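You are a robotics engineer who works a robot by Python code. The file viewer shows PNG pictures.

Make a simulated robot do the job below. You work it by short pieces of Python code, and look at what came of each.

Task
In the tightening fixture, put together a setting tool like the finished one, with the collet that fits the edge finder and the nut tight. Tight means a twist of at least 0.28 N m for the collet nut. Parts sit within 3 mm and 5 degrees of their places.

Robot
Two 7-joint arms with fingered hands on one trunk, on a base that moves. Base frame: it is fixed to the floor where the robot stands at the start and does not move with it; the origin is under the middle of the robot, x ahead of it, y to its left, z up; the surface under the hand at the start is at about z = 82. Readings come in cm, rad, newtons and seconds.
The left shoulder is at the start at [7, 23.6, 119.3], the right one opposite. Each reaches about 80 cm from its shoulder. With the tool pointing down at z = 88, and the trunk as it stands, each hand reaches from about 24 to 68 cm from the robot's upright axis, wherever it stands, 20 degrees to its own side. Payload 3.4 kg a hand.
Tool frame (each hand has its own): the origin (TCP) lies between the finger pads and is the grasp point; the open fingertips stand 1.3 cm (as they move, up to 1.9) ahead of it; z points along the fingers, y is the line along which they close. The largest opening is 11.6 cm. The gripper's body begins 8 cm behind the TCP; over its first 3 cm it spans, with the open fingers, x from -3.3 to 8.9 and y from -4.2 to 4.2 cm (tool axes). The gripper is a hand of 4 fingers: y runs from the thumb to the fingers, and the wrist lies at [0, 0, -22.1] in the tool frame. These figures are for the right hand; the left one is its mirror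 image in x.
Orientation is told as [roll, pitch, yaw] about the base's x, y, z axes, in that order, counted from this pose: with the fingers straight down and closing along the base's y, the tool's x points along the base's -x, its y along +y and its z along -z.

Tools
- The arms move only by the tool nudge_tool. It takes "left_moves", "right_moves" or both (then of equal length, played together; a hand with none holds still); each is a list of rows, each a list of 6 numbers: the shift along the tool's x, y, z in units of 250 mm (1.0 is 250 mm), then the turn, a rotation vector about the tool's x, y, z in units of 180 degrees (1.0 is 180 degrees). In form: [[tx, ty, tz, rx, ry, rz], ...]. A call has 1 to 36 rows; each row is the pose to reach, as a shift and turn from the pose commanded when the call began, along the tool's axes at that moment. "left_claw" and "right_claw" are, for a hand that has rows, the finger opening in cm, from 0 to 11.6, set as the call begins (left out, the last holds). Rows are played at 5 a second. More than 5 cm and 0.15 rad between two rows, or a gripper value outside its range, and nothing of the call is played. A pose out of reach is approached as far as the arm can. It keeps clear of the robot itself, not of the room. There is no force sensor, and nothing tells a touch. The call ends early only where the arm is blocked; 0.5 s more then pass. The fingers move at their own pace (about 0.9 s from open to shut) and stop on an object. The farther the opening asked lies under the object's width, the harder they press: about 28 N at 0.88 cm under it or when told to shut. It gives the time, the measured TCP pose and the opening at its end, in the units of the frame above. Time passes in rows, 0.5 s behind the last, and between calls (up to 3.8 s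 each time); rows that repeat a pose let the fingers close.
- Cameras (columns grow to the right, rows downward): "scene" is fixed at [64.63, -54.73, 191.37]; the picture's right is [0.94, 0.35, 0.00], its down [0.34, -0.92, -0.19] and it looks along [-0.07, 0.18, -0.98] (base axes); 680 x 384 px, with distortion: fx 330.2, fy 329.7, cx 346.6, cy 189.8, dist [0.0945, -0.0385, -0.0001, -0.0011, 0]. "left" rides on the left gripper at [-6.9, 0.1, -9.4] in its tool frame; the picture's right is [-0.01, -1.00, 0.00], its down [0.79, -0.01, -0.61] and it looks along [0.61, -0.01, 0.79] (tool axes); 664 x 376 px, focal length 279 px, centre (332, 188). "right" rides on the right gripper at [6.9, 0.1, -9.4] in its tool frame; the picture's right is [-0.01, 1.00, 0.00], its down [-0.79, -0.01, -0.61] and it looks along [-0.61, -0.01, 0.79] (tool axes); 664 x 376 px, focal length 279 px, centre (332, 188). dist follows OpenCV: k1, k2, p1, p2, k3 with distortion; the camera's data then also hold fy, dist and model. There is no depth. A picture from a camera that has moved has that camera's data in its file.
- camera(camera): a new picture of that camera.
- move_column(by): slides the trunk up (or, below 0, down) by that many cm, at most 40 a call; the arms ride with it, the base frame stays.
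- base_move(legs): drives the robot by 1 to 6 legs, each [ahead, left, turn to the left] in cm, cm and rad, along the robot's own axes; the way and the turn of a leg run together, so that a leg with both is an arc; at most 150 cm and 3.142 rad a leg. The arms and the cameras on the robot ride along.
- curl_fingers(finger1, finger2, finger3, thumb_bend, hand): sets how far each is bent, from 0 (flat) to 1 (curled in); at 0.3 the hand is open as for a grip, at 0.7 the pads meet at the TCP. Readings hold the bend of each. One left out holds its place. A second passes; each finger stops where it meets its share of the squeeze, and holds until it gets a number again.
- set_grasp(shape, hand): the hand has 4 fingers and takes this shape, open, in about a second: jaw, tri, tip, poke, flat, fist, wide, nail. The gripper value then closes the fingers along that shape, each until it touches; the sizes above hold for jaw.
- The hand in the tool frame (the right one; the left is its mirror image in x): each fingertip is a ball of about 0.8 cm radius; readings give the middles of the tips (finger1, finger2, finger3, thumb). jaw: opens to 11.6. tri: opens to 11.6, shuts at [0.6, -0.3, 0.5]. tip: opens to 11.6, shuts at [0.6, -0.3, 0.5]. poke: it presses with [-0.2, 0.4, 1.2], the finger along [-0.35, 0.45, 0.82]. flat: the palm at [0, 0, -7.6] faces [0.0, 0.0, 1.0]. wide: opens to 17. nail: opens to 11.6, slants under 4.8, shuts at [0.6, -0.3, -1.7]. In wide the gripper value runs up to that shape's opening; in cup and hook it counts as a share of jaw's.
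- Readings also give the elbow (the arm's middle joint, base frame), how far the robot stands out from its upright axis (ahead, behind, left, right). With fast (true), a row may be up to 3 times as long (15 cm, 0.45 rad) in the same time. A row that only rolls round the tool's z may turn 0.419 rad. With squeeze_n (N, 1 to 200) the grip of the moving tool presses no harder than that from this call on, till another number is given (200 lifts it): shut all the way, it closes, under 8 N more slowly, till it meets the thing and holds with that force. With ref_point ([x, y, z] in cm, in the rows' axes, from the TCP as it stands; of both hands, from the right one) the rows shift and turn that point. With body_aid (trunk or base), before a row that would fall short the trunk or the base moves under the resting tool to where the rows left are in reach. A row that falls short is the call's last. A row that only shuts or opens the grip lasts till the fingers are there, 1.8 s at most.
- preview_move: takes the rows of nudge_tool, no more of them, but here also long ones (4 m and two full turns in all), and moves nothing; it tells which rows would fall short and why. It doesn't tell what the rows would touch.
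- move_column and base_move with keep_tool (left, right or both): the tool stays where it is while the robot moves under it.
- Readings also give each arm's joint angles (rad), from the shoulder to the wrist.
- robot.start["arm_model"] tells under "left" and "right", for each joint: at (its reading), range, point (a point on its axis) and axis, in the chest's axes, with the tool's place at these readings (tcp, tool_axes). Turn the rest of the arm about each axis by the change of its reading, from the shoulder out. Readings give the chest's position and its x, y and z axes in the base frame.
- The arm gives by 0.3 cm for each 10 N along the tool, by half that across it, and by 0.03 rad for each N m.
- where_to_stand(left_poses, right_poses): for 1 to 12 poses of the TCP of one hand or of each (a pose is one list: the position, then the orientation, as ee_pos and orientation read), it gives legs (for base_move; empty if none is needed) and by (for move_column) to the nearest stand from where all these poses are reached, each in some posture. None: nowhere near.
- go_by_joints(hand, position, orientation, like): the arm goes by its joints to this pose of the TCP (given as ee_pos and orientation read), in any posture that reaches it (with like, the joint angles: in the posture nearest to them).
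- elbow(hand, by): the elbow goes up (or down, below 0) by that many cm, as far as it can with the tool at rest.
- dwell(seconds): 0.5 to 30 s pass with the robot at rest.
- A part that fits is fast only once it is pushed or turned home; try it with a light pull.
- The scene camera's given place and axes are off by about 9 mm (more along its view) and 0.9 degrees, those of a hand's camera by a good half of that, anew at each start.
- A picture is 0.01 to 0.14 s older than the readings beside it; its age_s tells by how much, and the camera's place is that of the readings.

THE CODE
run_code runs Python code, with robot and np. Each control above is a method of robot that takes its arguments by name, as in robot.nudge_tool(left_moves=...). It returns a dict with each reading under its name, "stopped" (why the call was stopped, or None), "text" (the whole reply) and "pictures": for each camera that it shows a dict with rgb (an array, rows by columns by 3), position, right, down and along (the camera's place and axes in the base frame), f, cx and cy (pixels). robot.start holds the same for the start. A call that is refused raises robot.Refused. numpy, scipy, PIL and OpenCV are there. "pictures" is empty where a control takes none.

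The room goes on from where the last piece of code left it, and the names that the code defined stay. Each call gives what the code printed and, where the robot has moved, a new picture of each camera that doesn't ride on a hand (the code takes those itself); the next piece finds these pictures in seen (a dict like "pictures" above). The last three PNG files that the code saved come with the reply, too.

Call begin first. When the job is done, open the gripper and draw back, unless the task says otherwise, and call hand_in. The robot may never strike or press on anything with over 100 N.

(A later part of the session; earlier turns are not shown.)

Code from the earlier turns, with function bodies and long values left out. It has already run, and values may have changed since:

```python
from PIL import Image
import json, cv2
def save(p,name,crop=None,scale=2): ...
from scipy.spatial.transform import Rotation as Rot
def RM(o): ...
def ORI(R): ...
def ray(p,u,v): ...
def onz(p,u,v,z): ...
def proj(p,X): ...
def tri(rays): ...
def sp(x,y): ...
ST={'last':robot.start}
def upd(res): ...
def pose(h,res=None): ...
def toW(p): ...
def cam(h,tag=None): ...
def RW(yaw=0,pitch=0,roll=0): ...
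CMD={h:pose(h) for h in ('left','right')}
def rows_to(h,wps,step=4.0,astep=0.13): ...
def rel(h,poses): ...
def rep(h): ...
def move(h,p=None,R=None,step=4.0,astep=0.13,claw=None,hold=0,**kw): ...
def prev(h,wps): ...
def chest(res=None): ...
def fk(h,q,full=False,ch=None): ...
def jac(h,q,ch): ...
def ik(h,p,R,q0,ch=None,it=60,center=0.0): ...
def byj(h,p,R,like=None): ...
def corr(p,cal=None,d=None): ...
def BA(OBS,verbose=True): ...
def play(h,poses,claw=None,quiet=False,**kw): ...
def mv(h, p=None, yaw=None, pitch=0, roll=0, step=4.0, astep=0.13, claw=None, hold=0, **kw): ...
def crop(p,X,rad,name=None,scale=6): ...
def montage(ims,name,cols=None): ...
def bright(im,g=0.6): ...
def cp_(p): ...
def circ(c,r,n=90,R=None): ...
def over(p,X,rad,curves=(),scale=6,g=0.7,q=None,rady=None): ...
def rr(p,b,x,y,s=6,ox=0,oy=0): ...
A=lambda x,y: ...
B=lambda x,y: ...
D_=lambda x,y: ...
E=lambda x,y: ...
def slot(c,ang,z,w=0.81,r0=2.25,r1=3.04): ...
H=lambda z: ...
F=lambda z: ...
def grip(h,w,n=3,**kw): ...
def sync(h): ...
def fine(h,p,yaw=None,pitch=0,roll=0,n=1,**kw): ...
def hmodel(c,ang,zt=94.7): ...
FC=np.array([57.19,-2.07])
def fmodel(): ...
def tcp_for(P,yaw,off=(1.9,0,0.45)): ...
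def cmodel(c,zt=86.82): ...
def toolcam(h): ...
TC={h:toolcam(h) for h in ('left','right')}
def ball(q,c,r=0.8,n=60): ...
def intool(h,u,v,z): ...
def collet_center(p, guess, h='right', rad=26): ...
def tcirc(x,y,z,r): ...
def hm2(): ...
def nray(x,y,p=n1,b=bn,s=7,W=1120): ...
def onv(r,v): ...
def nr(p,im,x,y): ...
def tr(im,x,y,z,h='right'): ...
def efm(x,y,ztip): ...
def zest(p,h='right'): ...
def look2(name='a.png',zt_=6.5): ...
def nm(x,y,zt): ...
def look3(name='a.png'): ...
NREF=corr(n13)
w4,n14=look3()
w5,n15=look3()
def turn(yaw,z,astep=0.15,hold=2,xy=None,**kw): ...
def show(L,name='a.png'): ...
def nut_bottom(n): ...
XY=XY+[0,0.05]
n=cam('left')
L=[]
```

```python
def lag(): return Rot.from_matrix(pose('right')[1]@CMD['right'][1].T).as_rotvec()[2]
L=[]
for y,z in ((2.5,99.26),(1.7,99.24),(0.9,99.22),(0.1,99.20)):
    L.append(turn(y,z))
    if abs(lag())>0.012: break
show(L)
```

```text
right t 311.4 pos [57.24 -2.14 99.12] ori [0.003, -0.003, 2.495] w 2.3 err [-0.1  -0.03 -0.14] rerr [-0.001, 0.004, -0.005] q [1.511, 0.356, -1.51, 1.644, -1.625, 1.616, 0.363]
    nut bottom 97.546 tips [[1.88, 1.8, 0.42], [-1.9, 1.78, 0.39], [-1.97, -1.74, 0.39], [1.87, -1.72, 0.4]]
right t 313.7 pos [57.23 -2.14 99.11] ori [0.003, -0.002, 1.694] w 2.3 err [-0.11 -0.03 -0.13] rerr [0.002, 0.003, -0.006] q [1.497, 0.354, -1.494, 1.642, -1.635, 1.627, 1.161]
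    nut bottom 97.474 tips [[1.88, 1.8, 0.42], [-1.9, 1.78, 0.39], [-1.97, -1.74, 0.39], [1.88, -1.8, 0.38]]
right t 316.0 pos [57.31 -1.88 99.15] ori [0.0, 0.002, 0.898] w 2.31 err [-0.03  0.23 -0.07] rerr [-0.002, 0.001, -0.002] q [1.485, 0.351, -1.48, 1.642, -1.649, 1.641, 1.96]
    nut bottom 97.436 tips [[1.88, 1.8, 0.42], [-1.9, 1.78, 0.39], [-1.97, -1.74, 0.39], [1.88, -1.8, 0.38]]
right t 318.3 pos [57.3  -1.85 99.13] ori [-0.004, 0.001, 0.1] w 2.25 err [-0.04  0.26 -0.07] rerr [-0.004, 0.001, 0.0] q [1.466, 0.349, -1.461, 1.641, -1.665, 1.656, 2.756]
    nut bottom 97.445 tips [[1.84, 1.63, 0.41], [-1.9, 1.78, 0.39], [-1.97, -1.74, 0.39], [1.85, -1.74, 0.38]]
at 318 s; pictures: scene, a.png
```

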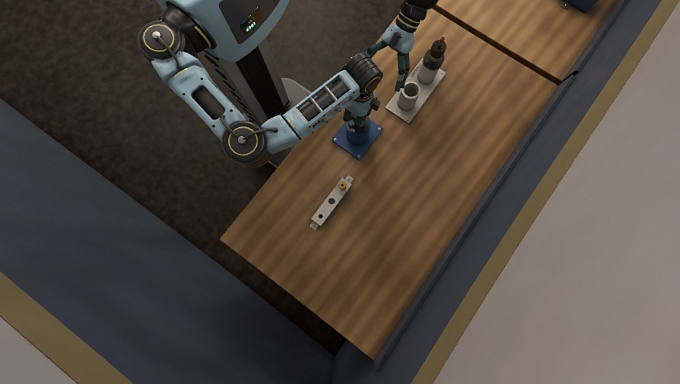

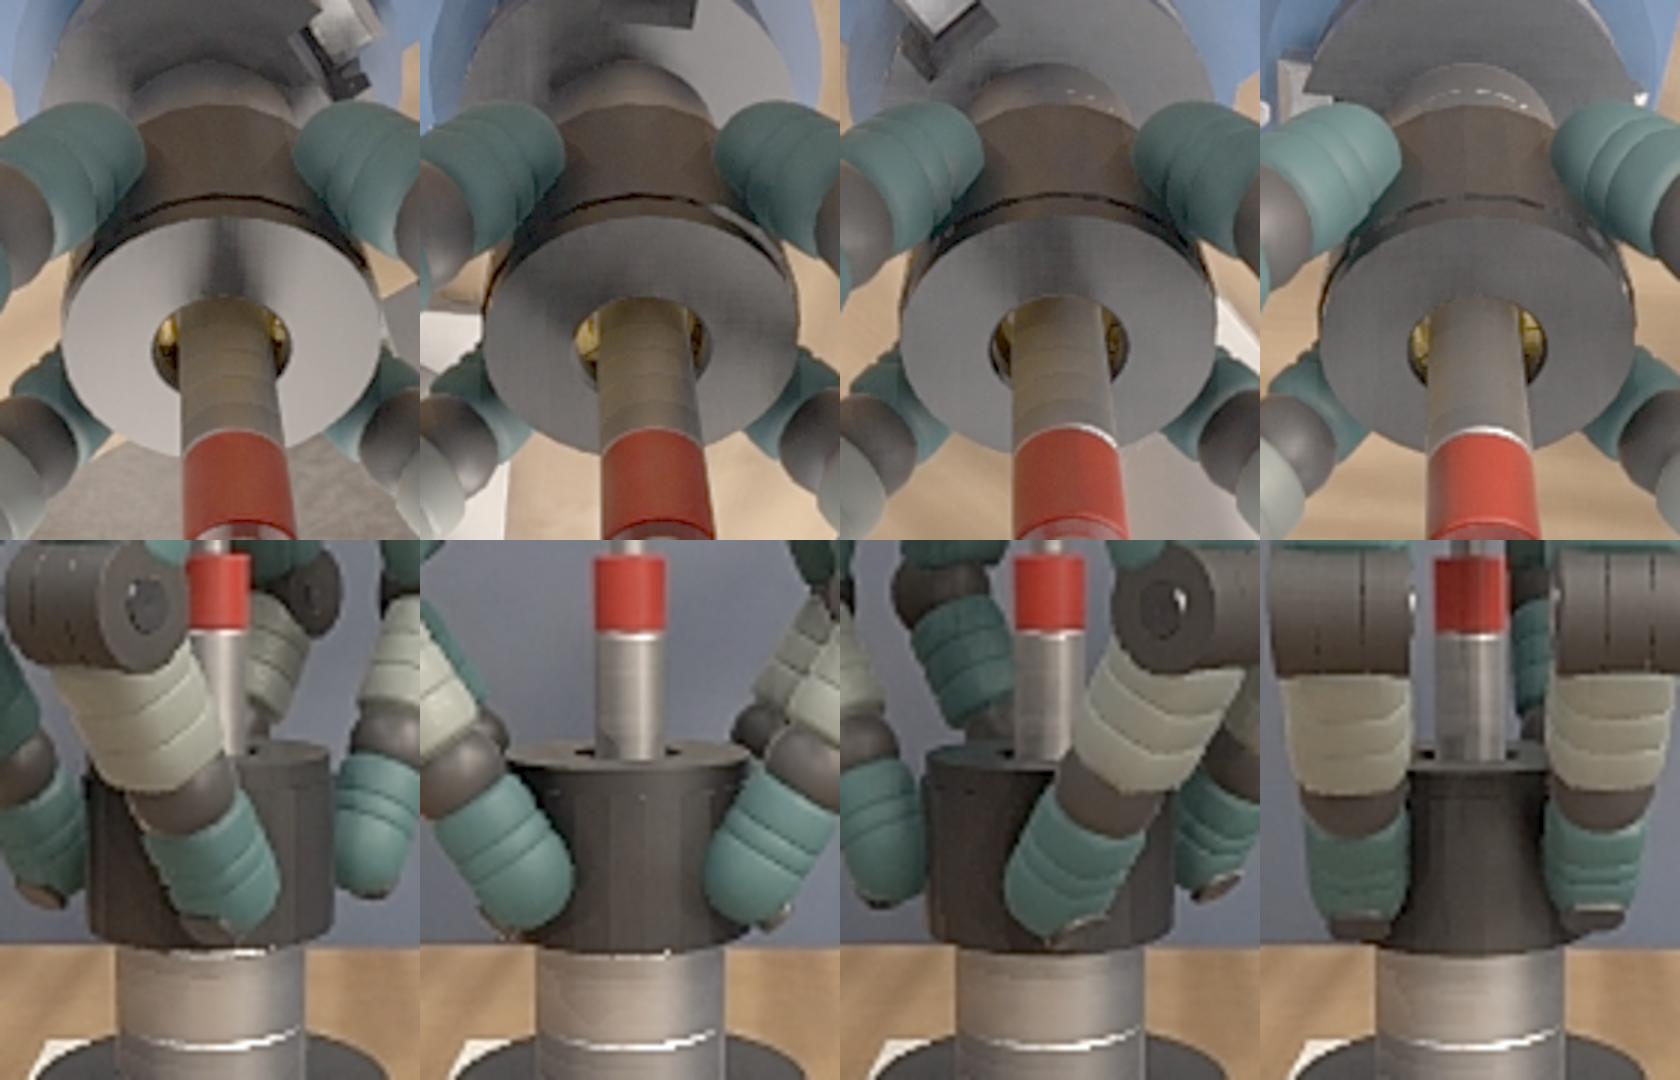

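```python
def regrip(z,yaw=5.7,sq=14):
    grip('right',5.0,4)
    mv('right',[XY[0],XY[1],z+0.2],yaw,astep=0.145,quiet=True)
    mv('right',[XY[0],XY[1],z],hold=1,claw=3.4)
    grip('right',0,6,squeeze_n=sq); rep('right')
XY=XY+[-0.03,-0.02]
regrip(99.4)
L=[];y=5.7;z=99.3
while y>0.5:
    y-=0.45; z-=0.014
    L.append(turn(y,z))
    if abs(lag())>0.011: break
show(L[-4:])
```

```text
right claw 5.0 -> 5.11 [0.52, 0.53, 0.53, 0.52] [[1.87, 3.37, 0.42], [-1.83, 3.31, 0.36], [-1.93, -3.26, 0.49], [1.83, -3.38, 0.46]]
right t 330.6 pos [57.27 -2.07 99.22] ori [-0.004, -0.003, -0.584] w 3.07 err [-0.04  0.06 -0.18] rerr [-0.005, -0.0, -0.001] q [1.531, 0.356, -1.529, 1.646, -1.609, 1.606, -2.838]
right claw 0 -> 2.39 [0.65, 0.62, 0.62, 0.63] [[1.91, 1.74, 0.28], [-1.88, 2.01, 0.37], [-1.93, -2.03, 0.34], [2.06, -1.51, 0.4]]
right t 332.3 pos [57.12 -2.04 99.17] ori [-0.004, -0.003, -0.584] w 2.39 err [-0.19  0.09 -0.23] rerr [-0.005, -0.0, -0.001] q [1.531, 0.354, -1.531, 1.648, -1.611, 1.604, -2.836]
right t 333.7 pos [57.21 -1.94 99.16] ori [-0.002, -0.004, -1.023] w 2.39 err [-0.1   0.19 -0.13] rerr [-0.004, -0.0, 0.01] q [1.525, 0.358, -1.524, 1.651, -1.616, 1.606, -2.395]
    nut bottom 97.469 tips [[1.91, 1.58, 0.37], [-1.88, 2.01, 0.37], [-1.93, -2.03, 0.34], [2.06, -1.51, 0.4]]
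right t 335.0 pos [57.28 -1.93 99.06] ori [-0.002, -0.008, -1.479] w 2.39 err [-0.03  0.2  -0.21] rerr [-0.008, 0.001, 0.004] q [1.52, 0.353, -1.518, 1.641, -1.618, 1.614, -1.944]
    nut bottom 97.462 tips [[1.91, 1.58, 0.37], [-1.88, 2.01, 0.37], [-1.93, -2.03, 0.34], [2.06, -1.51, 0.4]]
right t 336.3 pos [57.39 -1.8  99.17] ori [0.001, -0.006, -1.927] w 2.39 err [ 0.08  0.33 -0.09] rerr [-0.006, 0.001, 0.006] q [1.513, 0.354, -1.511, 1.644, -1.627, 1.618, -1.496]
    nut bottom 97.456 tips [[1.91, 1.58, 0.37], [-1.88, 2.01, 0.37], [-1.93, -2.03, 0.34], [2.06, -1.51, 0.4]]
right t 337.6 pos [57.44 -1.88 99.02] ori [0.004, -0.002, -2.377] w 2.39 err [ 0.13  0.25 -0.22] rerr [-0.004, -0.001, 0.006] q [1.506, 0.354, -1.503, 1.644, -1.634, 1.621, -1.045]
    nut bottom 97.458 tips [[1.91, 1.58, 0.37], [-1.88, 2.01, 0.37], [-1.93, -2.03, 0.34], [2.06, -1.51, 0.4]]
right t 338.9 pos [57.39 -2.   99.15] ori [0.002, -0.005, -2.833] w 2.39 err [ 0.08  0.13 -0.08] rerr [-0.003, 0.004, 0.0] q [1.499, 0.353, -1.494, 1.641, -1.635, 1.63, -0.595]
    nut bottom 97.435 tips [[1.91, 1.58, 0.37], [-1.88, 2.01, 0.37], [-1.93, -2.03, 0.34], [2.06, -1.51, 0.4]]
right t 340.2 pos [57.35 -2.11 99.04] ori [0.0, -0.002, 3.005] w 2.39 err [ 0.04  0.02 -0.18] rerr [0.0, 0.002, 0.005] q [1.489, 0.356, -1.485, 1.639, -1.642, 1.634, -0.152]
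    nut bottom 97.421 tips [[1.91, 1.58, 0.37], [-1.88, 2.01, 0.37], [-1.93, -2.03, 0.34], [2.06, -1.51, 0.4]]
right t 341.5 pos [57.4  -2.12 99.1 ] ori [0.003, -0.005, 2.549] w 2.39 err [ 0.09  0.01 -0.1 ] rerr [0.0, 0.006, -0.001] q [1.48, 0.36, -1.475, 1.644, -1.649, 1.641, 0.3]
    nut bottom 97.386 tips [[1.91, 1.58, 0.37], [-1.88, 2.01, 0.37], [-1.93, -2.03, 0.34], [2.06, -1.51, 0.4]]
right t 342.8 pos [57.38 -2.34 99.02] ori [0.004, -0.003, 2.101] w 2.4 err [ 0.07 -0.21 -0.17] rerr [0.001, 0.005, 0.001] q [1.471, 0.361, -1.464, 1.651, -1.66, 1.648, 0.752]
    nut bottom 97.376 tips [[1.91, 1.58, 0.37], [-1.88, 2.01, 0.37], [-1.93, -2.03, 0.34], [2.06, -1.51, 0.4]]
right t 344.1 pos [57.27 -2.26 99.06] ori [0.0, -0.003, 1.654] w 2.4 err [-0.04 -0.13 -0.11] rerr [0.003, 0.0, 0.004] q [1.459, 0.363, -1.452, 1.655, -1.669, 1.653, 1.201]
    nut bottom 97.362 tips [[1.91, 1.58, 0.37], [-1.88, 2.01, 0.37], [-1.93, -2.03, 0.34], [2.06, -1.51, 0.4]]
right t 345.4 pos [57.18 -2.21 99.11] ori [-0.001, -0.004, 1.202] w 2.4 err [-0.13 -0.08 -0.05] rerr [0.003, -0.002, 0.002] q [1.449, 0.361, -1.442, 1.656, -1.681, 1.662, 1.651]
    nut bottom 97.322 tips [[1.91, 1.58, 0.37], [-1.88, 2.01, 0.37], [-1.93, -2.03, 0.34], [2.06, -1.51, 0.4]]
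right t 346.7 pos [57.21 -2.25 99.11] ori [0.002, 0.001, 0.758] w 2.4 err [-0.1  -0.12 -0.04] rerr [0.001, 0.002, 0.008] q [1.436, 0.354, -1.428, 1.649, -1.689, 1.676, 2.096]
    nut bottom 97.304 tips [[1.91, 1.58, 0.37], [-1.88, 2.01, 0.37], [-1.93, -2.03, 0.34], [2.06, -1.51, 0.4]]
right t 348.0 pos [57.11 -2.28 99.04] ori [-0.0, 0.001, 0.308] w 2.4 err [-0.2  -0.15 -0.09] rerr [-0.0, 0.001, 0.008] q [1.424, 0.353, -1.414, 1.651, -1.7, 1.688, 2.546]
    nut bottom 97.343 tips [[1.91, 1.58, 0.37], [-1.88, 2.01, 0.37], [-1.93, -2.03, 0.34], [2.06, -1.51, 0.4]]
at 348 s; pictures: scene, a.png
```

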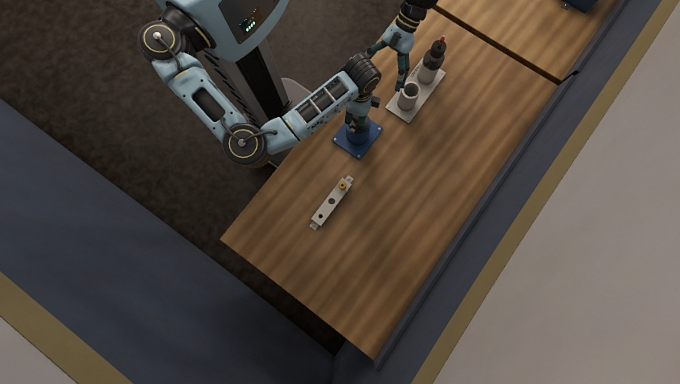

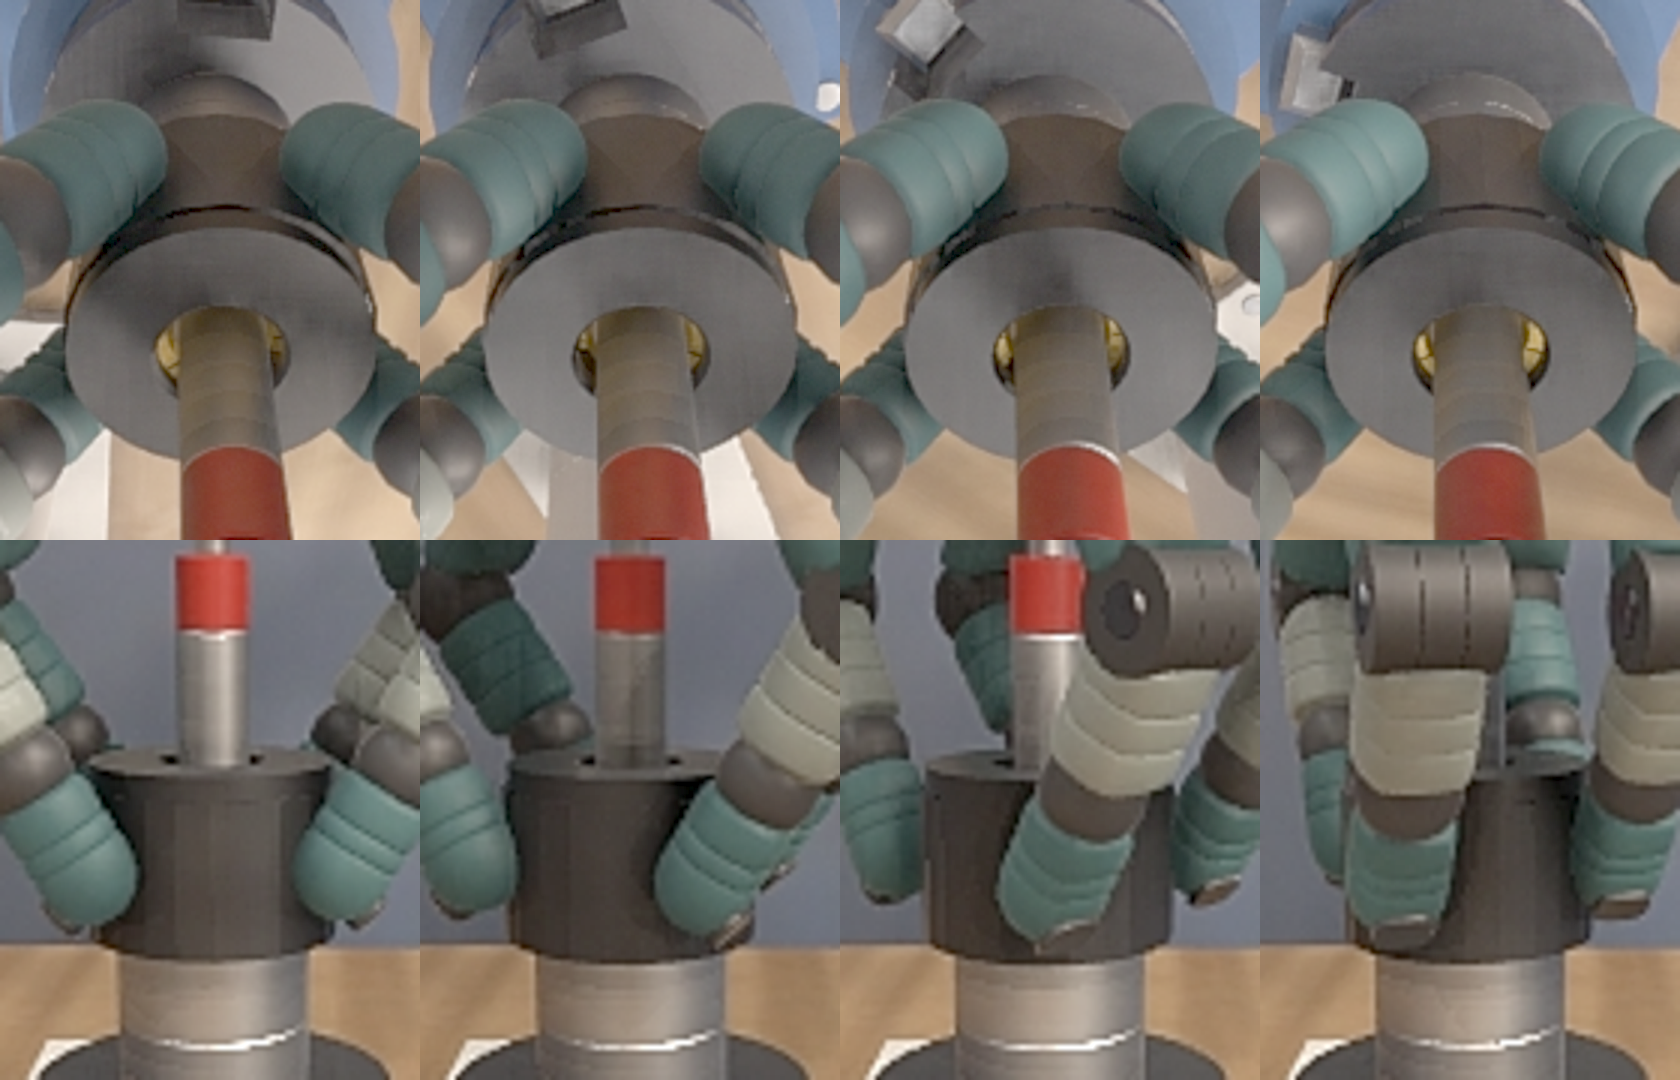

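```python
from scipy.ndimage import map_coordinates, gaussian_filter1d
def unwrap(e,cx=-0.15,cy=0.03,z0=-0.3,z1=1.4,amax=32):
    a=np.radians(np.linspace(-amax,amax,257)); zs=np.linspace(z0,z1,24)
    P=np.array([[cx+2.1*np.cos(t),cy+2.1*np.sin(t),z] for z in zs for t in a])
    uv=proj(TC['right'],P)-0.5
    g=map_coordinates(e['rgb'].astype(float).mean(2),[uv[:,1],uv[:,0]],order=3).reshape(len(zs),-1)
    return g
def strip(L,name='b.png',**k):
    rows=[]
    for e,n in L:
        g=unwrap(e,**k); m=g.mean(0); d=gaussian_filter1d(m,2,order=1)
        G=np.clip((g-np.median(g))*12+128,0,255)
        rows+= [G,np.tile(np.clip(128+d*500,0,255),(10,1)),np.zeros((2,257))]
    Image.fromarray(np.vstack(rows).astype(np.uint8)).resize((257*4,sum(r.shape[0] for r in rows)*3)).save(name)
strip(L)
```

```text
at 348 s; pictures: b.png
```

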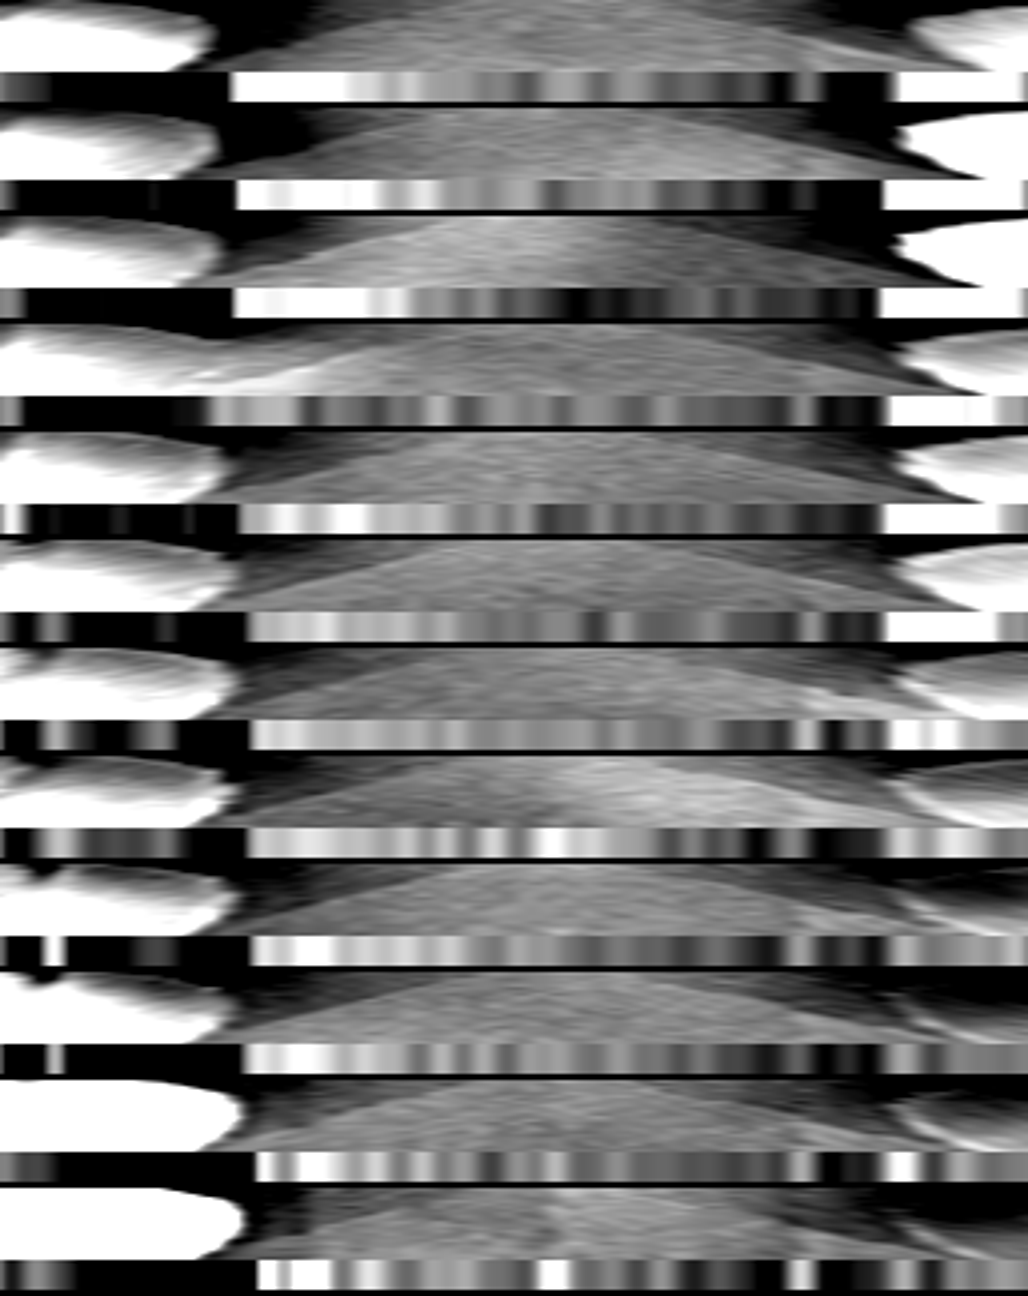

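```python
grip('right',5.0,4)
mv('right',[XY[0],XY[1],99.6],5.7,astep=0.145,quiet=True)
mv('right',[XY[0]+0.1,XY[1]-0.06,99.4],hold=3,claw=3.6)
e=cam('right');n=cam('left');print(nut_bottom(n),zest(e))
z_=zest(e)-100.3
i1=over(e,[0,0,0.0],75,[tcirc(0,0,z_,.88),tcirc(0,0,z_,2.03),tcirc(0,0,z_+3,2.1)],6,q=TC['right'],g=0.5,rady=90);i1.save('a.png')
```

```text
right claw 5.0 -> 5.06 [0.53, 0.53, 0.53, 0.52] [[1.9, 3.26, 0.49], [-1.86, 3.36, 0.47], [-1.9, -3.36, 0.48], [1.93, -3.46, 0.51]]
right t 359.8 pos [57.26 -2.15 99.29] ori [-0.003, -0.002, -0.587] w 3.67 err [-0.15  0.04 -0.11] rerr [-0.004, -0.0, -0.004] q [1.52, 0.36, -1.513, 1.646, -1.618, 1.616, -2.841]
97.357 99.32326545262563
at 360 s; pictures: scene, a.png
```

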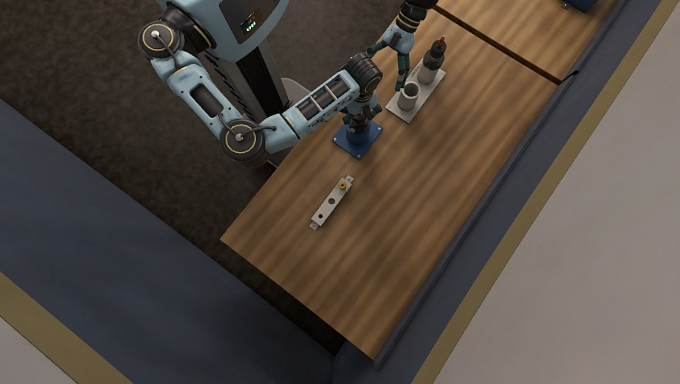

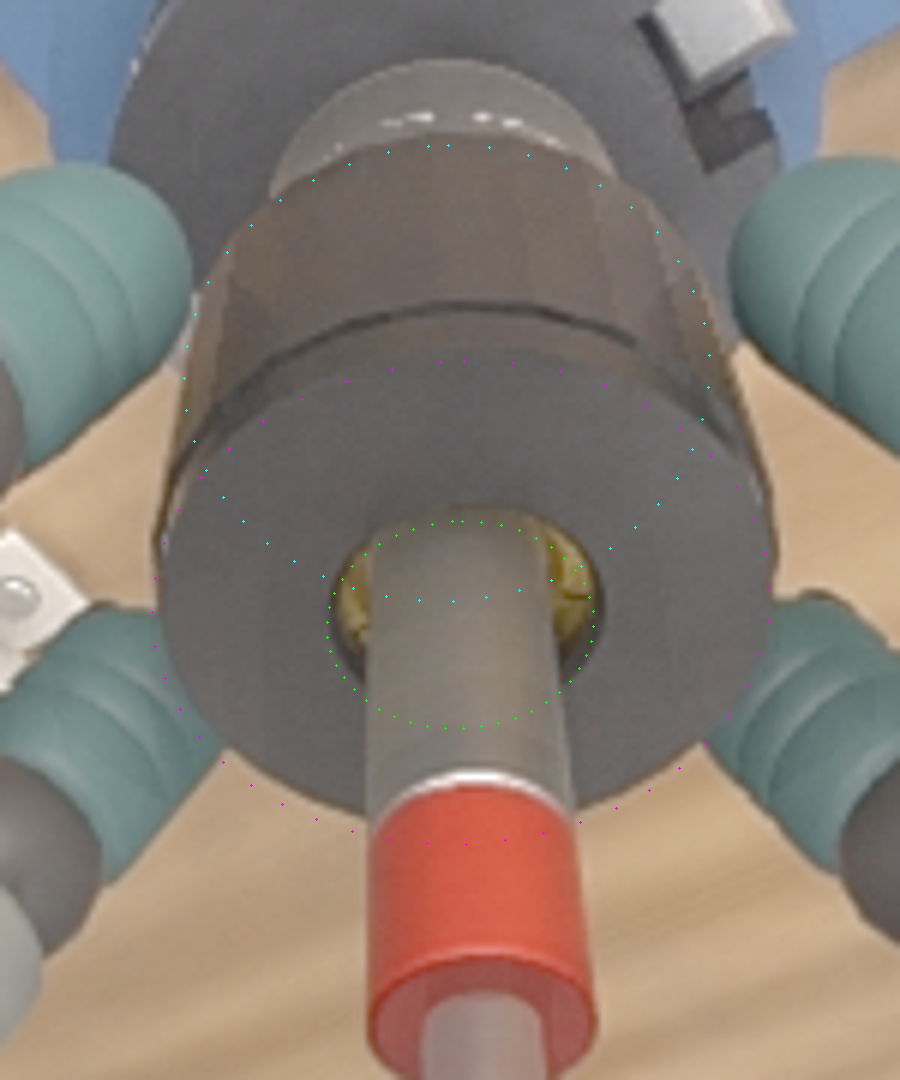

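```python
XY=XY+[0.03,-0.01]
mv('right',[XY[0],XY[1],99.35],hold=0)
grip('right',0,6,squeeze_n=20); rep('right')
L=[(cam('right'),cam('left'))];y=5.7;z=99.3;LAG=[]
while y>2.6:
    y-=0.2; z-=0.005
    L.append(turn(y,z,astep=0.1,quiet=True)); LAG.append(lag()); print('  yaw',round(y,2),'lag',round(lag(),4),pose('right')[0])
    if abs(lag())>0.014: break
show(L[-4:]); strip(L[-10:],cx=0,amax=32)
```

```text
right t 360.7 pos [57.32 -2.02 99.15] ori [-0.003, -0.002, -0.587] w 3.66 err [-0.02  0.12 -0.2 ] rerr [-0.004, -0.0, -0.004] q [1.518, 0.358, -1.515, 1.646, -1.62, 1.614, -2.84]
right claw 0 -> 2.3 [0.63, 0.64, 0.64, 0.62] [[1.94, 1.83, 0.43], [-1.89, 1.64, 0.38], [-1.88, -1.63, 0.39], [2.0, -1.72, 0.46]]
right t 362.8 pos [57.32 -2.05 99.1 ] ori [-0.003, -0.002, -0.587] w 2.3 err [-0.02  0.09 -0.25] rerr [-0.004, -0.0, -0.004] q [1.518, 0.358, -1.515, 1.648, -1.621, 1.613, -2.84]
    nut bottom 97.334 tips [[1.94, 1.83, 0.43], [-1.89, 1.64, 0.38], [-1.88, -1.63, 0.39], [1.95, -1.66, 0.43]]
  yaw 5.5 lag 0.0032 [57.31 -2.05 99.1 ]
    nut bottom 97.352 tips [[1.94, 1.83, 0.43], [-1.89, 1.64, 0.38], [-1.88, -1.63, 0.39], [1.95, -1.66, 0.43]]
  yaw 5.3 lag 0.0032 [57.28 -2.05 99.09]
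    nut bottom 97.324 tips [[1.94, 1.83, 0.43], [-1.89, 1.64, 0.38], [-1.88, -1.63, 0.39], [1.9, -1.81, 0.31]]
  yaw 5.1 lag 0.0012 [57.29 -2.04 99.09]
    nut bottom 97.338 tips [[1.94, 1.83, 0.43], [-1.89, 1.64, 0.38], [-1.88, -1.63, 0.39], [1.9, -1.81, 0.31]]
  yaw 4.9 lag -0.0008 [57.29 -2.06 99.09]
    nut bottom 97.307 tips [[1.92, 1.81, 0.29], [-1.89, 1.64, 0.38], [-1.88, -1.63, 0.39], [1.9, -1.81, 0.31]]
  yaw 4.7 lag 0.0022 [57.29 -2.05 99.08]
    nut bottom 97.3 tips [[1.92, 1.81, 0.29], [-1.89, 1.64, 0.38], [-1.88, -1.63, 0.39], [1.9, -1.81, 0.31]]
  yaw 4.5 lag 0.0032 [57.28 -2.06 99.08]
    nut bottom 97.291 tips [[1.92, 1.81, 0.29], [-1.89, 1.64, 0.38], [-1.88, -1.63, 0.39], [1.9, -1.81, 0.31]]
  yaw 4.3 lag 0.0012 [57.27 -2.06 99.07]
    nut bottom 97.295 tips [[1.92, 1.81, 0.29], [-1.89, 1.64, 0.38], [-1.88, -1.63, 0.39], [1.9, -1.81, 0.31]]
  yaw 4.1 lag 0.0022 [57.27 -2.06 99.07]
    nut bottom 97.283 tips [[1.92, 1.81, 0.29], [-1.89, 1.64, 0.38], [-1.88, -1.63, 0.39], [1.9, -1.81, 0.31]]
  yaw 3.9 lag 0.0002 [57.23 -2.24 99.12]
    nut bottom 97.281 tips [[1.92, 1.81, 0.29], [-1.89, 1.64, 0.38], [-1.88, -1.63, 0.39], [1.9, -1.81, 0.31]]
  yaw 3.7 lag 0.0002 [57.23 -2.24 99.12]
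    nut bottom 97.297 tips [[1.92, 1.81, 0.29], [-1.89, 1.64, 0.38], [-1.88, -1.63, 0.39], [1.9, -1.81, 0.31]]
  yaw 3.5 lag 0.0042 [57.23 -2.24 99.11]
    nut bottom 97.284 tips [[1.92, 1.81, 0.29], [-1.89, 1.64, 0.38], [-1.88, -1.63, 0.39], [1.9, -1.81, 0.31]]
  yaw 3.3 lag 0.004 [57.22 -2.23 99.11]
    nut bottom 97.271 tips [[1.92, 1.81, 0.29], [-1.89, 1.64, 0.38], [-1.88, -1.63, 0.39], [1.9, -1.81, 0.31]]
  yaw 3.1 lag 0.004 [57.21 -2.22 99.1 ]
    nut bottom 97.264 tips [[1.92, 1.81, 0.29], [-1.89, 1.64, 0.38], [-1.88, -1.63, 0.39], [1.9, -1.81, 0.31]]
  yaw 2.9 lag 0.003 [57.22 -2.22 99.1 ]
    nut bottom 97.273 tips [[1.92, 1.81, 0.29], [-1.89, 1.64, 0.38], [-1.88, -1.63, 0.39], [1.9, -1.81, 0.31]]
  yaw 2.7 lag 0.009 [57.22 -2.21 99.1 ]
    nut bottom 97.254 tips [[1.92, 1.81, 0.29], [-1.89, 1.64, 0.38], [-1.88, -1.63, 0.39], [1.9, -1.81, 0.31]]
  yaw 2.5 lag 0.011 [57.22 -2.19 99.1 ]
at 389 s; pictures: scene, a.png, b.png
```

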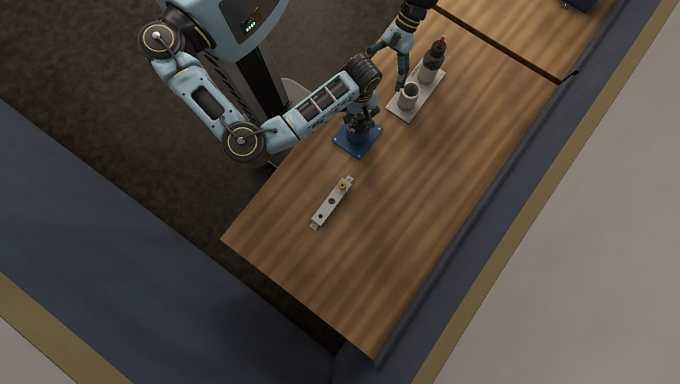

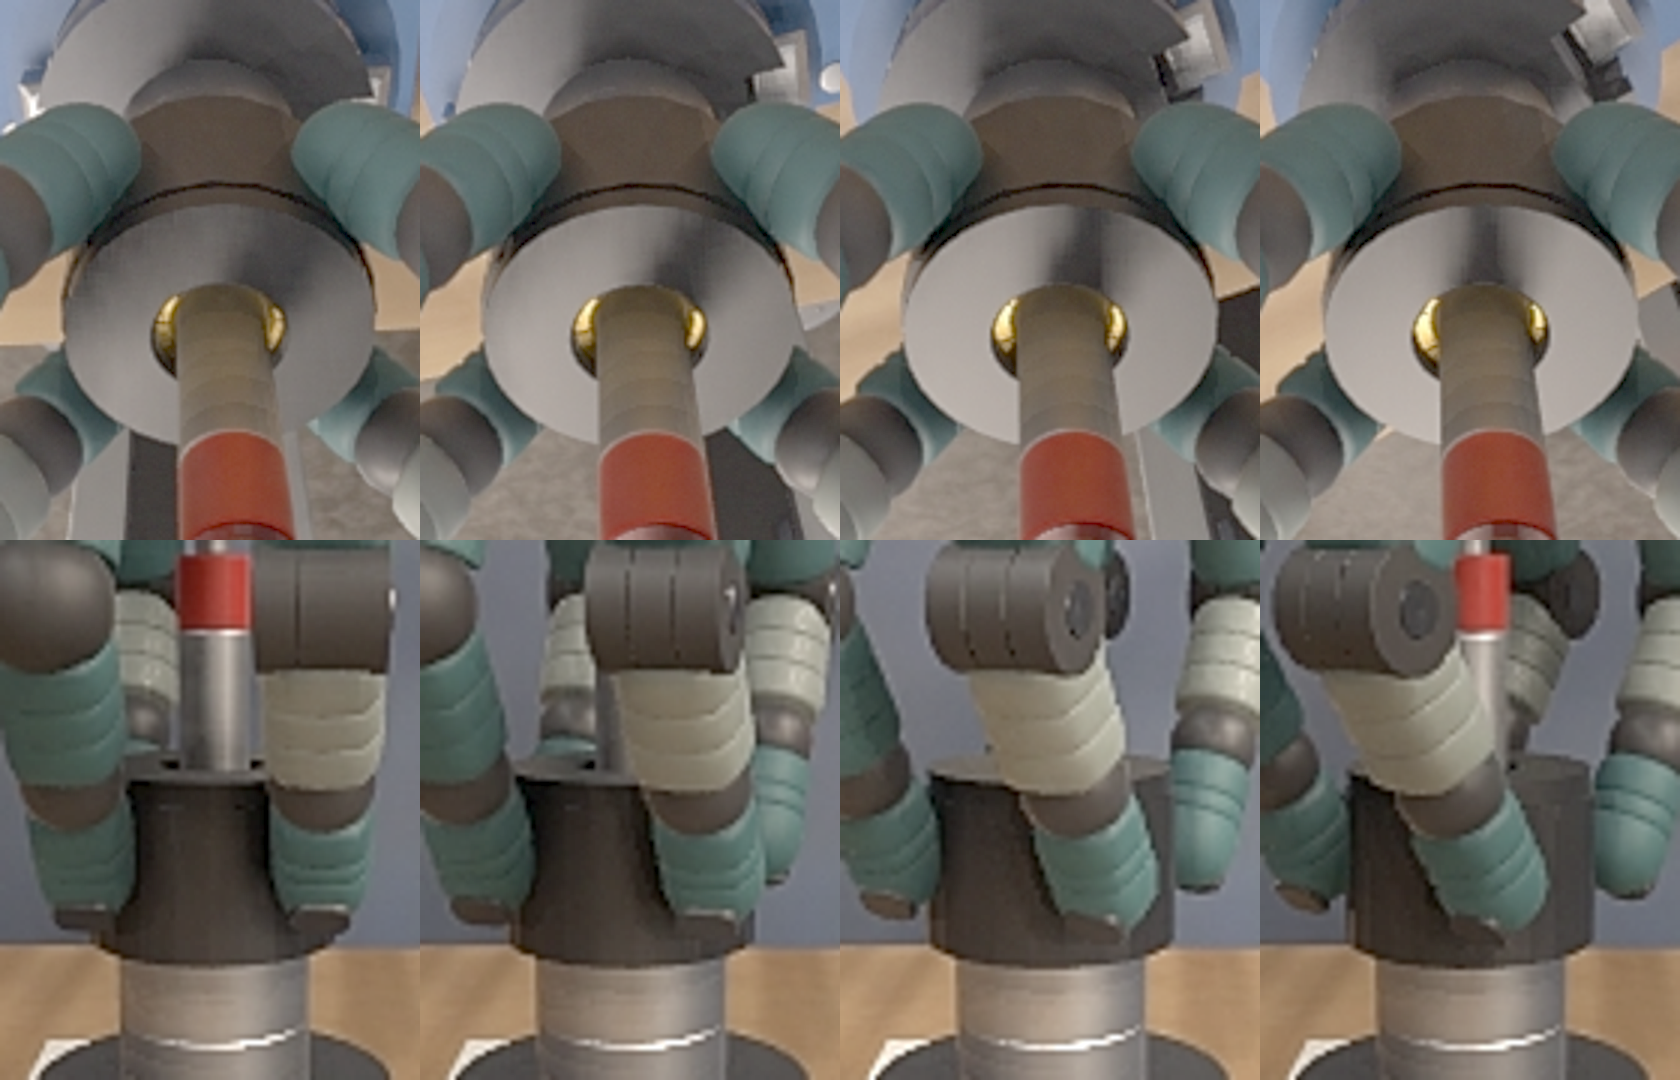

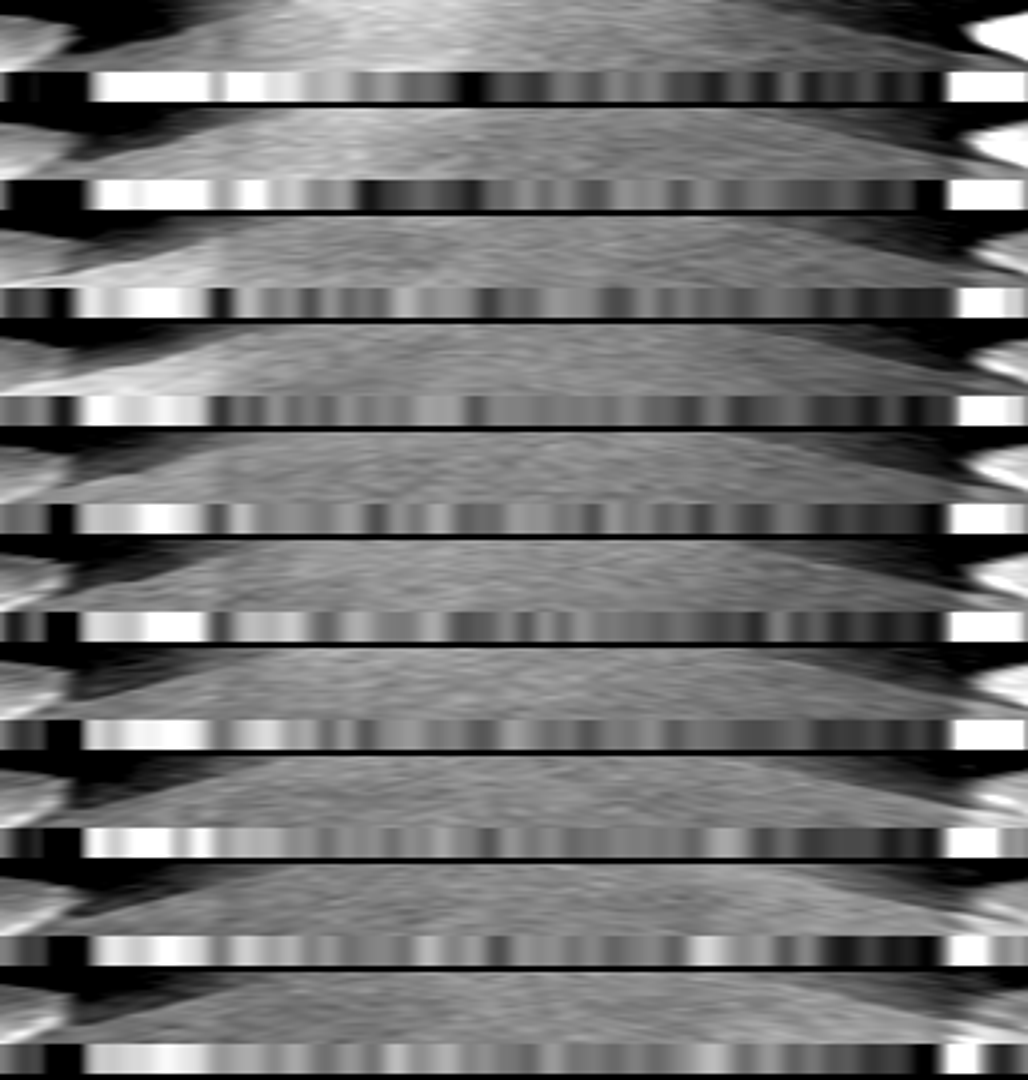

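```python
L=L[-1:]
while y>1.75:
    y-=0.1; z-=0.002
    L.append(turn(y,z,astep=0.05,quiet=True)); LAG.append(lag()); print('  yaw',round(y,2),'lag',round(lag(),4),pose('right')[0],ST['last']['right_joint angles'][6])
    if abs(lag())>0.021: break
show(L[-4:]); strip(L[-10:],cx=0,amax=32)
```

```text
nut bottom 97.273 tips [[1.92, 1.81, 0.29], [-1.89, 1.64, 0.38], [-1.88, -1.63, 0.39], [1.9, -1.81, 0.31]]
  yaw 2.4 lag 0.007 [57.21 -2.19 99.1 ] 0.449
    nut bottom 97.277 tips [[1.92, 1.81, 0.29], [-1.89, 1.64, 0.38], [-1.88, -1.63, 0.39], [1.9, -1.81, 0.31]]
  yaw 2.3 lag 0.012 [57.21 -2.19 99.1 ] 0.546
    nut bottom 97.27 tips [[1.92, 1.81, 0.29], [-1.89, 1.64, 0.38], [-1.88, -1.63, 0.39], [1.9, -1.81, 0.31]]
  yaw 2.2 lag 0.013 [57.21 -2.19 99.1 ] 0.646
    nut bottom 97.271 tips [[1.85, 1.71, 0.25], [-1.89, 1.64, 0.38], [-1.88, -1.63, 0.39], [1.9, -1.81, 0.31]]
  yaw 2.1 lag 0.015 [57.21 -2.19 99.1 ] 0.744
    nut bottom 97.275 tips [[1.85, 1.71, 0.25], [-1.89, 1.64, 0.38], [-1.88, -1.63, 0.39], [1.9, -1.81, 0.31]]
  yaw 2.0 lag 0.013 [57.21 -2.19 99.1 ] 0.843
    nut bottom 97.266 tips [[1.85, 1.71, 0.25], [-1.89, 1.64, 0.38], [-1.88, -1.63, 0.39], [1.9, -1.81, 0.31]]
  yaw 1.9 lag 0.015 [57.21 -2.19 99.1 ] 0.942
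    nut bottom 97.278 tips [[1.85, 1.71, 0.25], [-1.89, 1.64, 0.38], [-1.88, -1.63, 0.39], [1.9, -1.81, 0.31]]
  yaw 1.8 lag 0.018 [57.21 -2.19 99.1 ] 1.037
    nut bottom 97.27 tips [[1.85, 1.71, 0.25], [-1.9, 1.77, 0.43], [-1.88, -1.63, 0.39], [1.9, -1.81, 0.31]]
  yaw 1.7 lag 0.024 [57.23 -2.18 99.1 ] 1.129
at 403 s; pictures: scene, a.png, b.png
```

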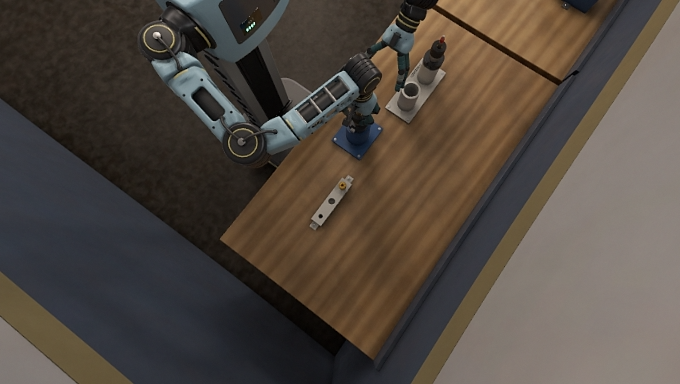

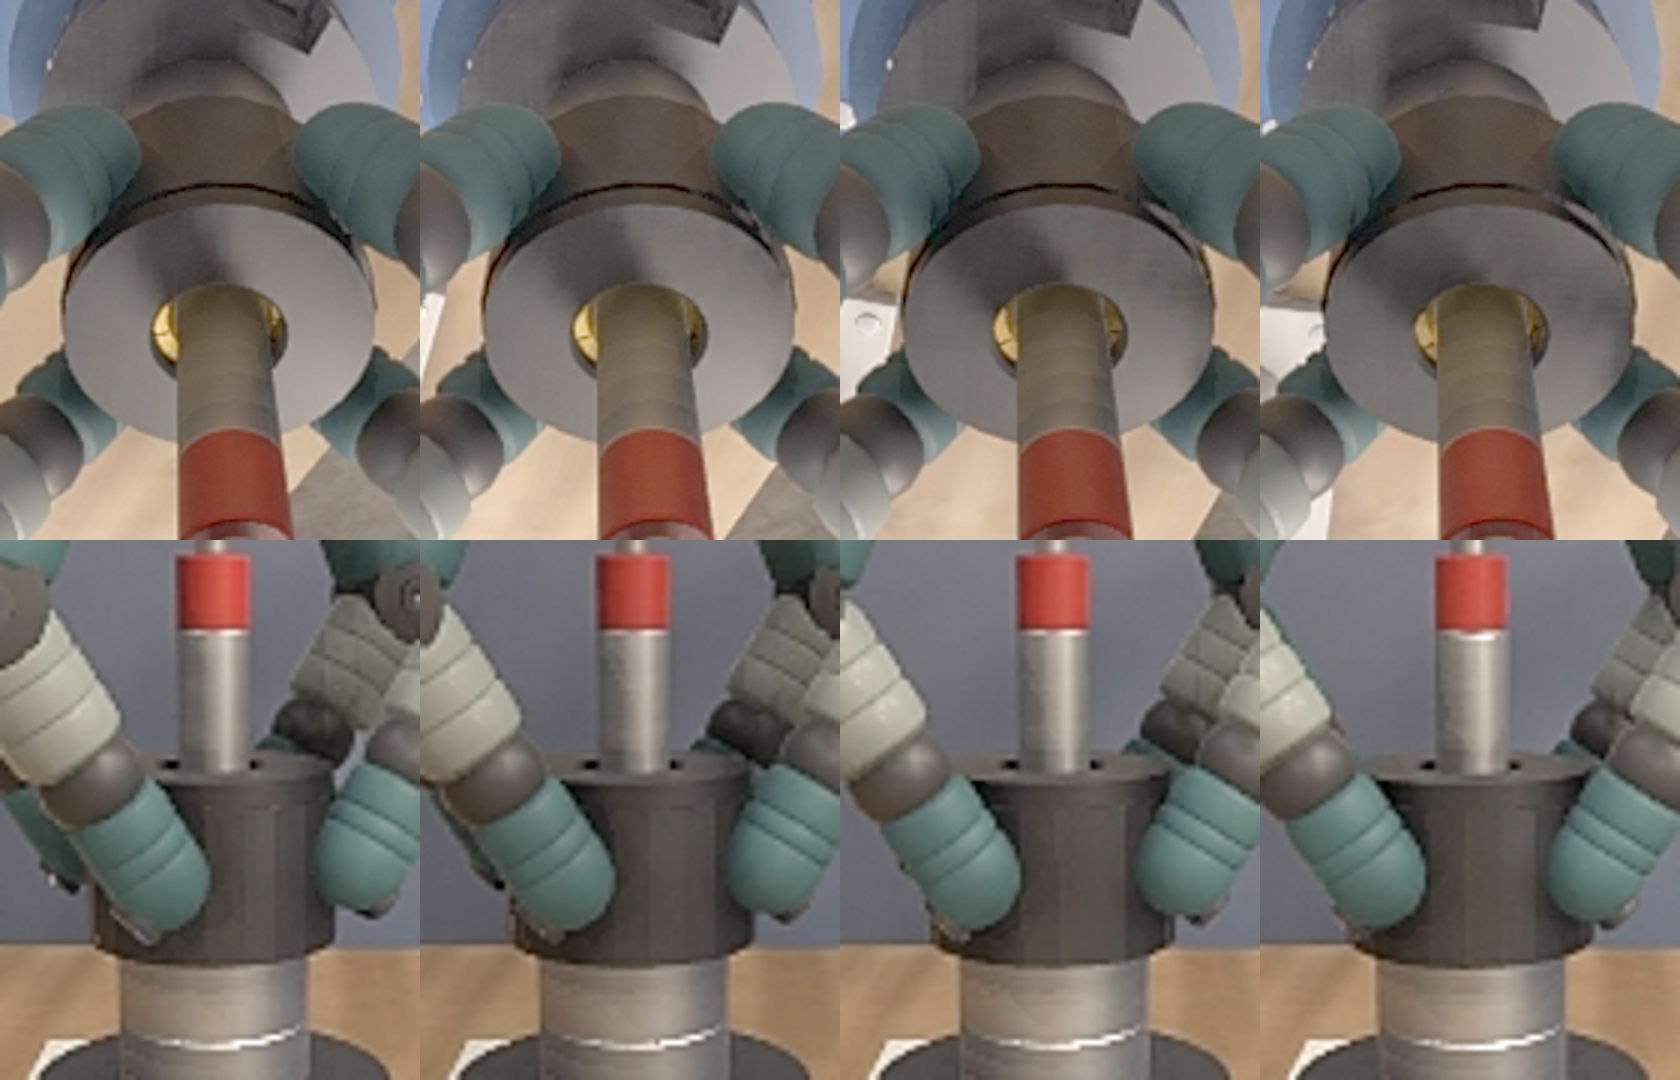

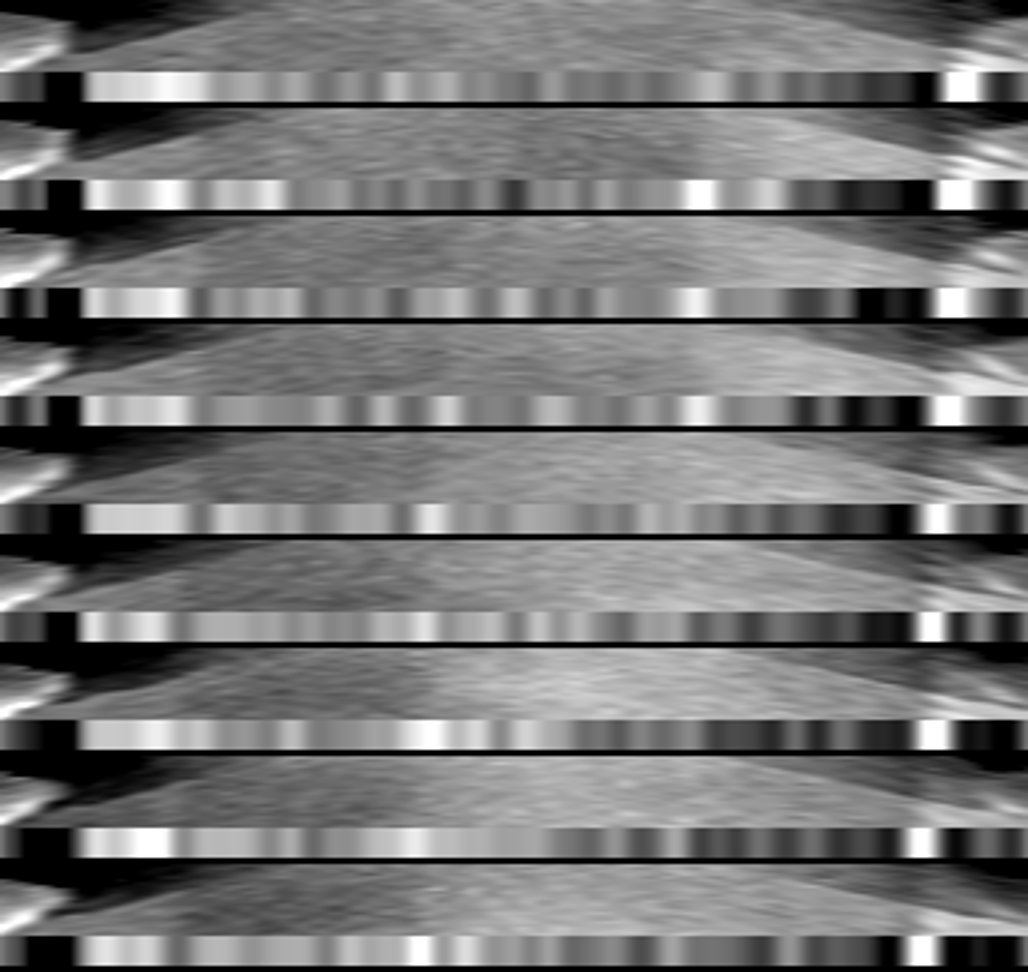

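```python
upd(robot.dwell(seconds=0.5)); rep('right'); ea=cam('right'); na=cam('left')
grip('right',5.0,5); rep('right'); eb=cam('right'); nb=cam('left')
def yawshift(ea,eb):
    g0=cv2.cvtColor(ea['rgb'],cv2.COLOR_RGB2GRAY);g1=cv2.cvtColor(eb['rgb'],cv2.COLOR_RGB2GRAY)
    mask=np.zeros_like(g0);mask[:105,:]=255;mask[:,:90]=255;mask[:,630:]=255;mask[40:,260:420]=0
    p=cv2.goodFeaturesToTrack(g0,300,0.005,5,mask=mask)
    q,st,er=cv2.calcOpticalFlowPyrLK(g0,g1,p,None,winSize=(15,15),maxLevel=2)
    p=p[st[:,0]==1,0]+.5;q=q[st[:,0]==1,0]+.5
    A=np.array([intool('right',*x,17.0)[:2] for x in p]);B=np.array([intool('right',*x,17.0)[:2] for x in q])
    ok=(np.linalg.norm(A,axis=1)<45)&(np.linalg.norm(A,axis=1)>6);A=A[ok];B=B[ok]
    M,inl=cv2.estimateAffinePartial2D(A,B,ransacReprojThreshold=0.06)
    return np.arctan2(M[1,0],M[0,0]),M[:,2],int(inl.sum()),len(A)
print(yawshift(ea,eb))
montage([Image.fromarray(e['rgb']).resize((996,564)) for e in (ea,eb)],'a.png',1)
montage([bright(over(n,[*FC,99.5],42,[],7,rady=60,q=NREF).rotate(180),0.8) for n in (na,nb)],'b.png')
```

```text
right t 403.5 pos [57.23 -2.18 99.09] ori [0.0, -0.001, 1.724] w 2.39 err [-0.11 -0.04 -0.11] rerr [0.001, 0.0, 0.024] q [1.445, 0.354, -1.436, 1.648, -1.682, 1.667, 1.131]
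right claw 5.0 -> 5.01 [0.53, 0.53, 0.53, 0.53] [[1.87, 3.28, 0.49], [-1.87, 3.32, 0.35], [-1.9, -3.36, 0.33], [1.91, -3.31, 0.57]]
right t 406.1 pos [57.26 -1.95 99.27] ori [0.0, -0.004, 1.703] w 5.01 err [-0.08  0.19  0.07] rerr [0.004, 0.001, 0.003] q [1.447, 0.353, -1.433, 1.648, -1.681, 1.67, 1.152]
(np.float64(-0.053415185476197856), array([-0.55, -0.56]), 5, 16)
at 406 s; pictures: scene, a.png, b.png
```

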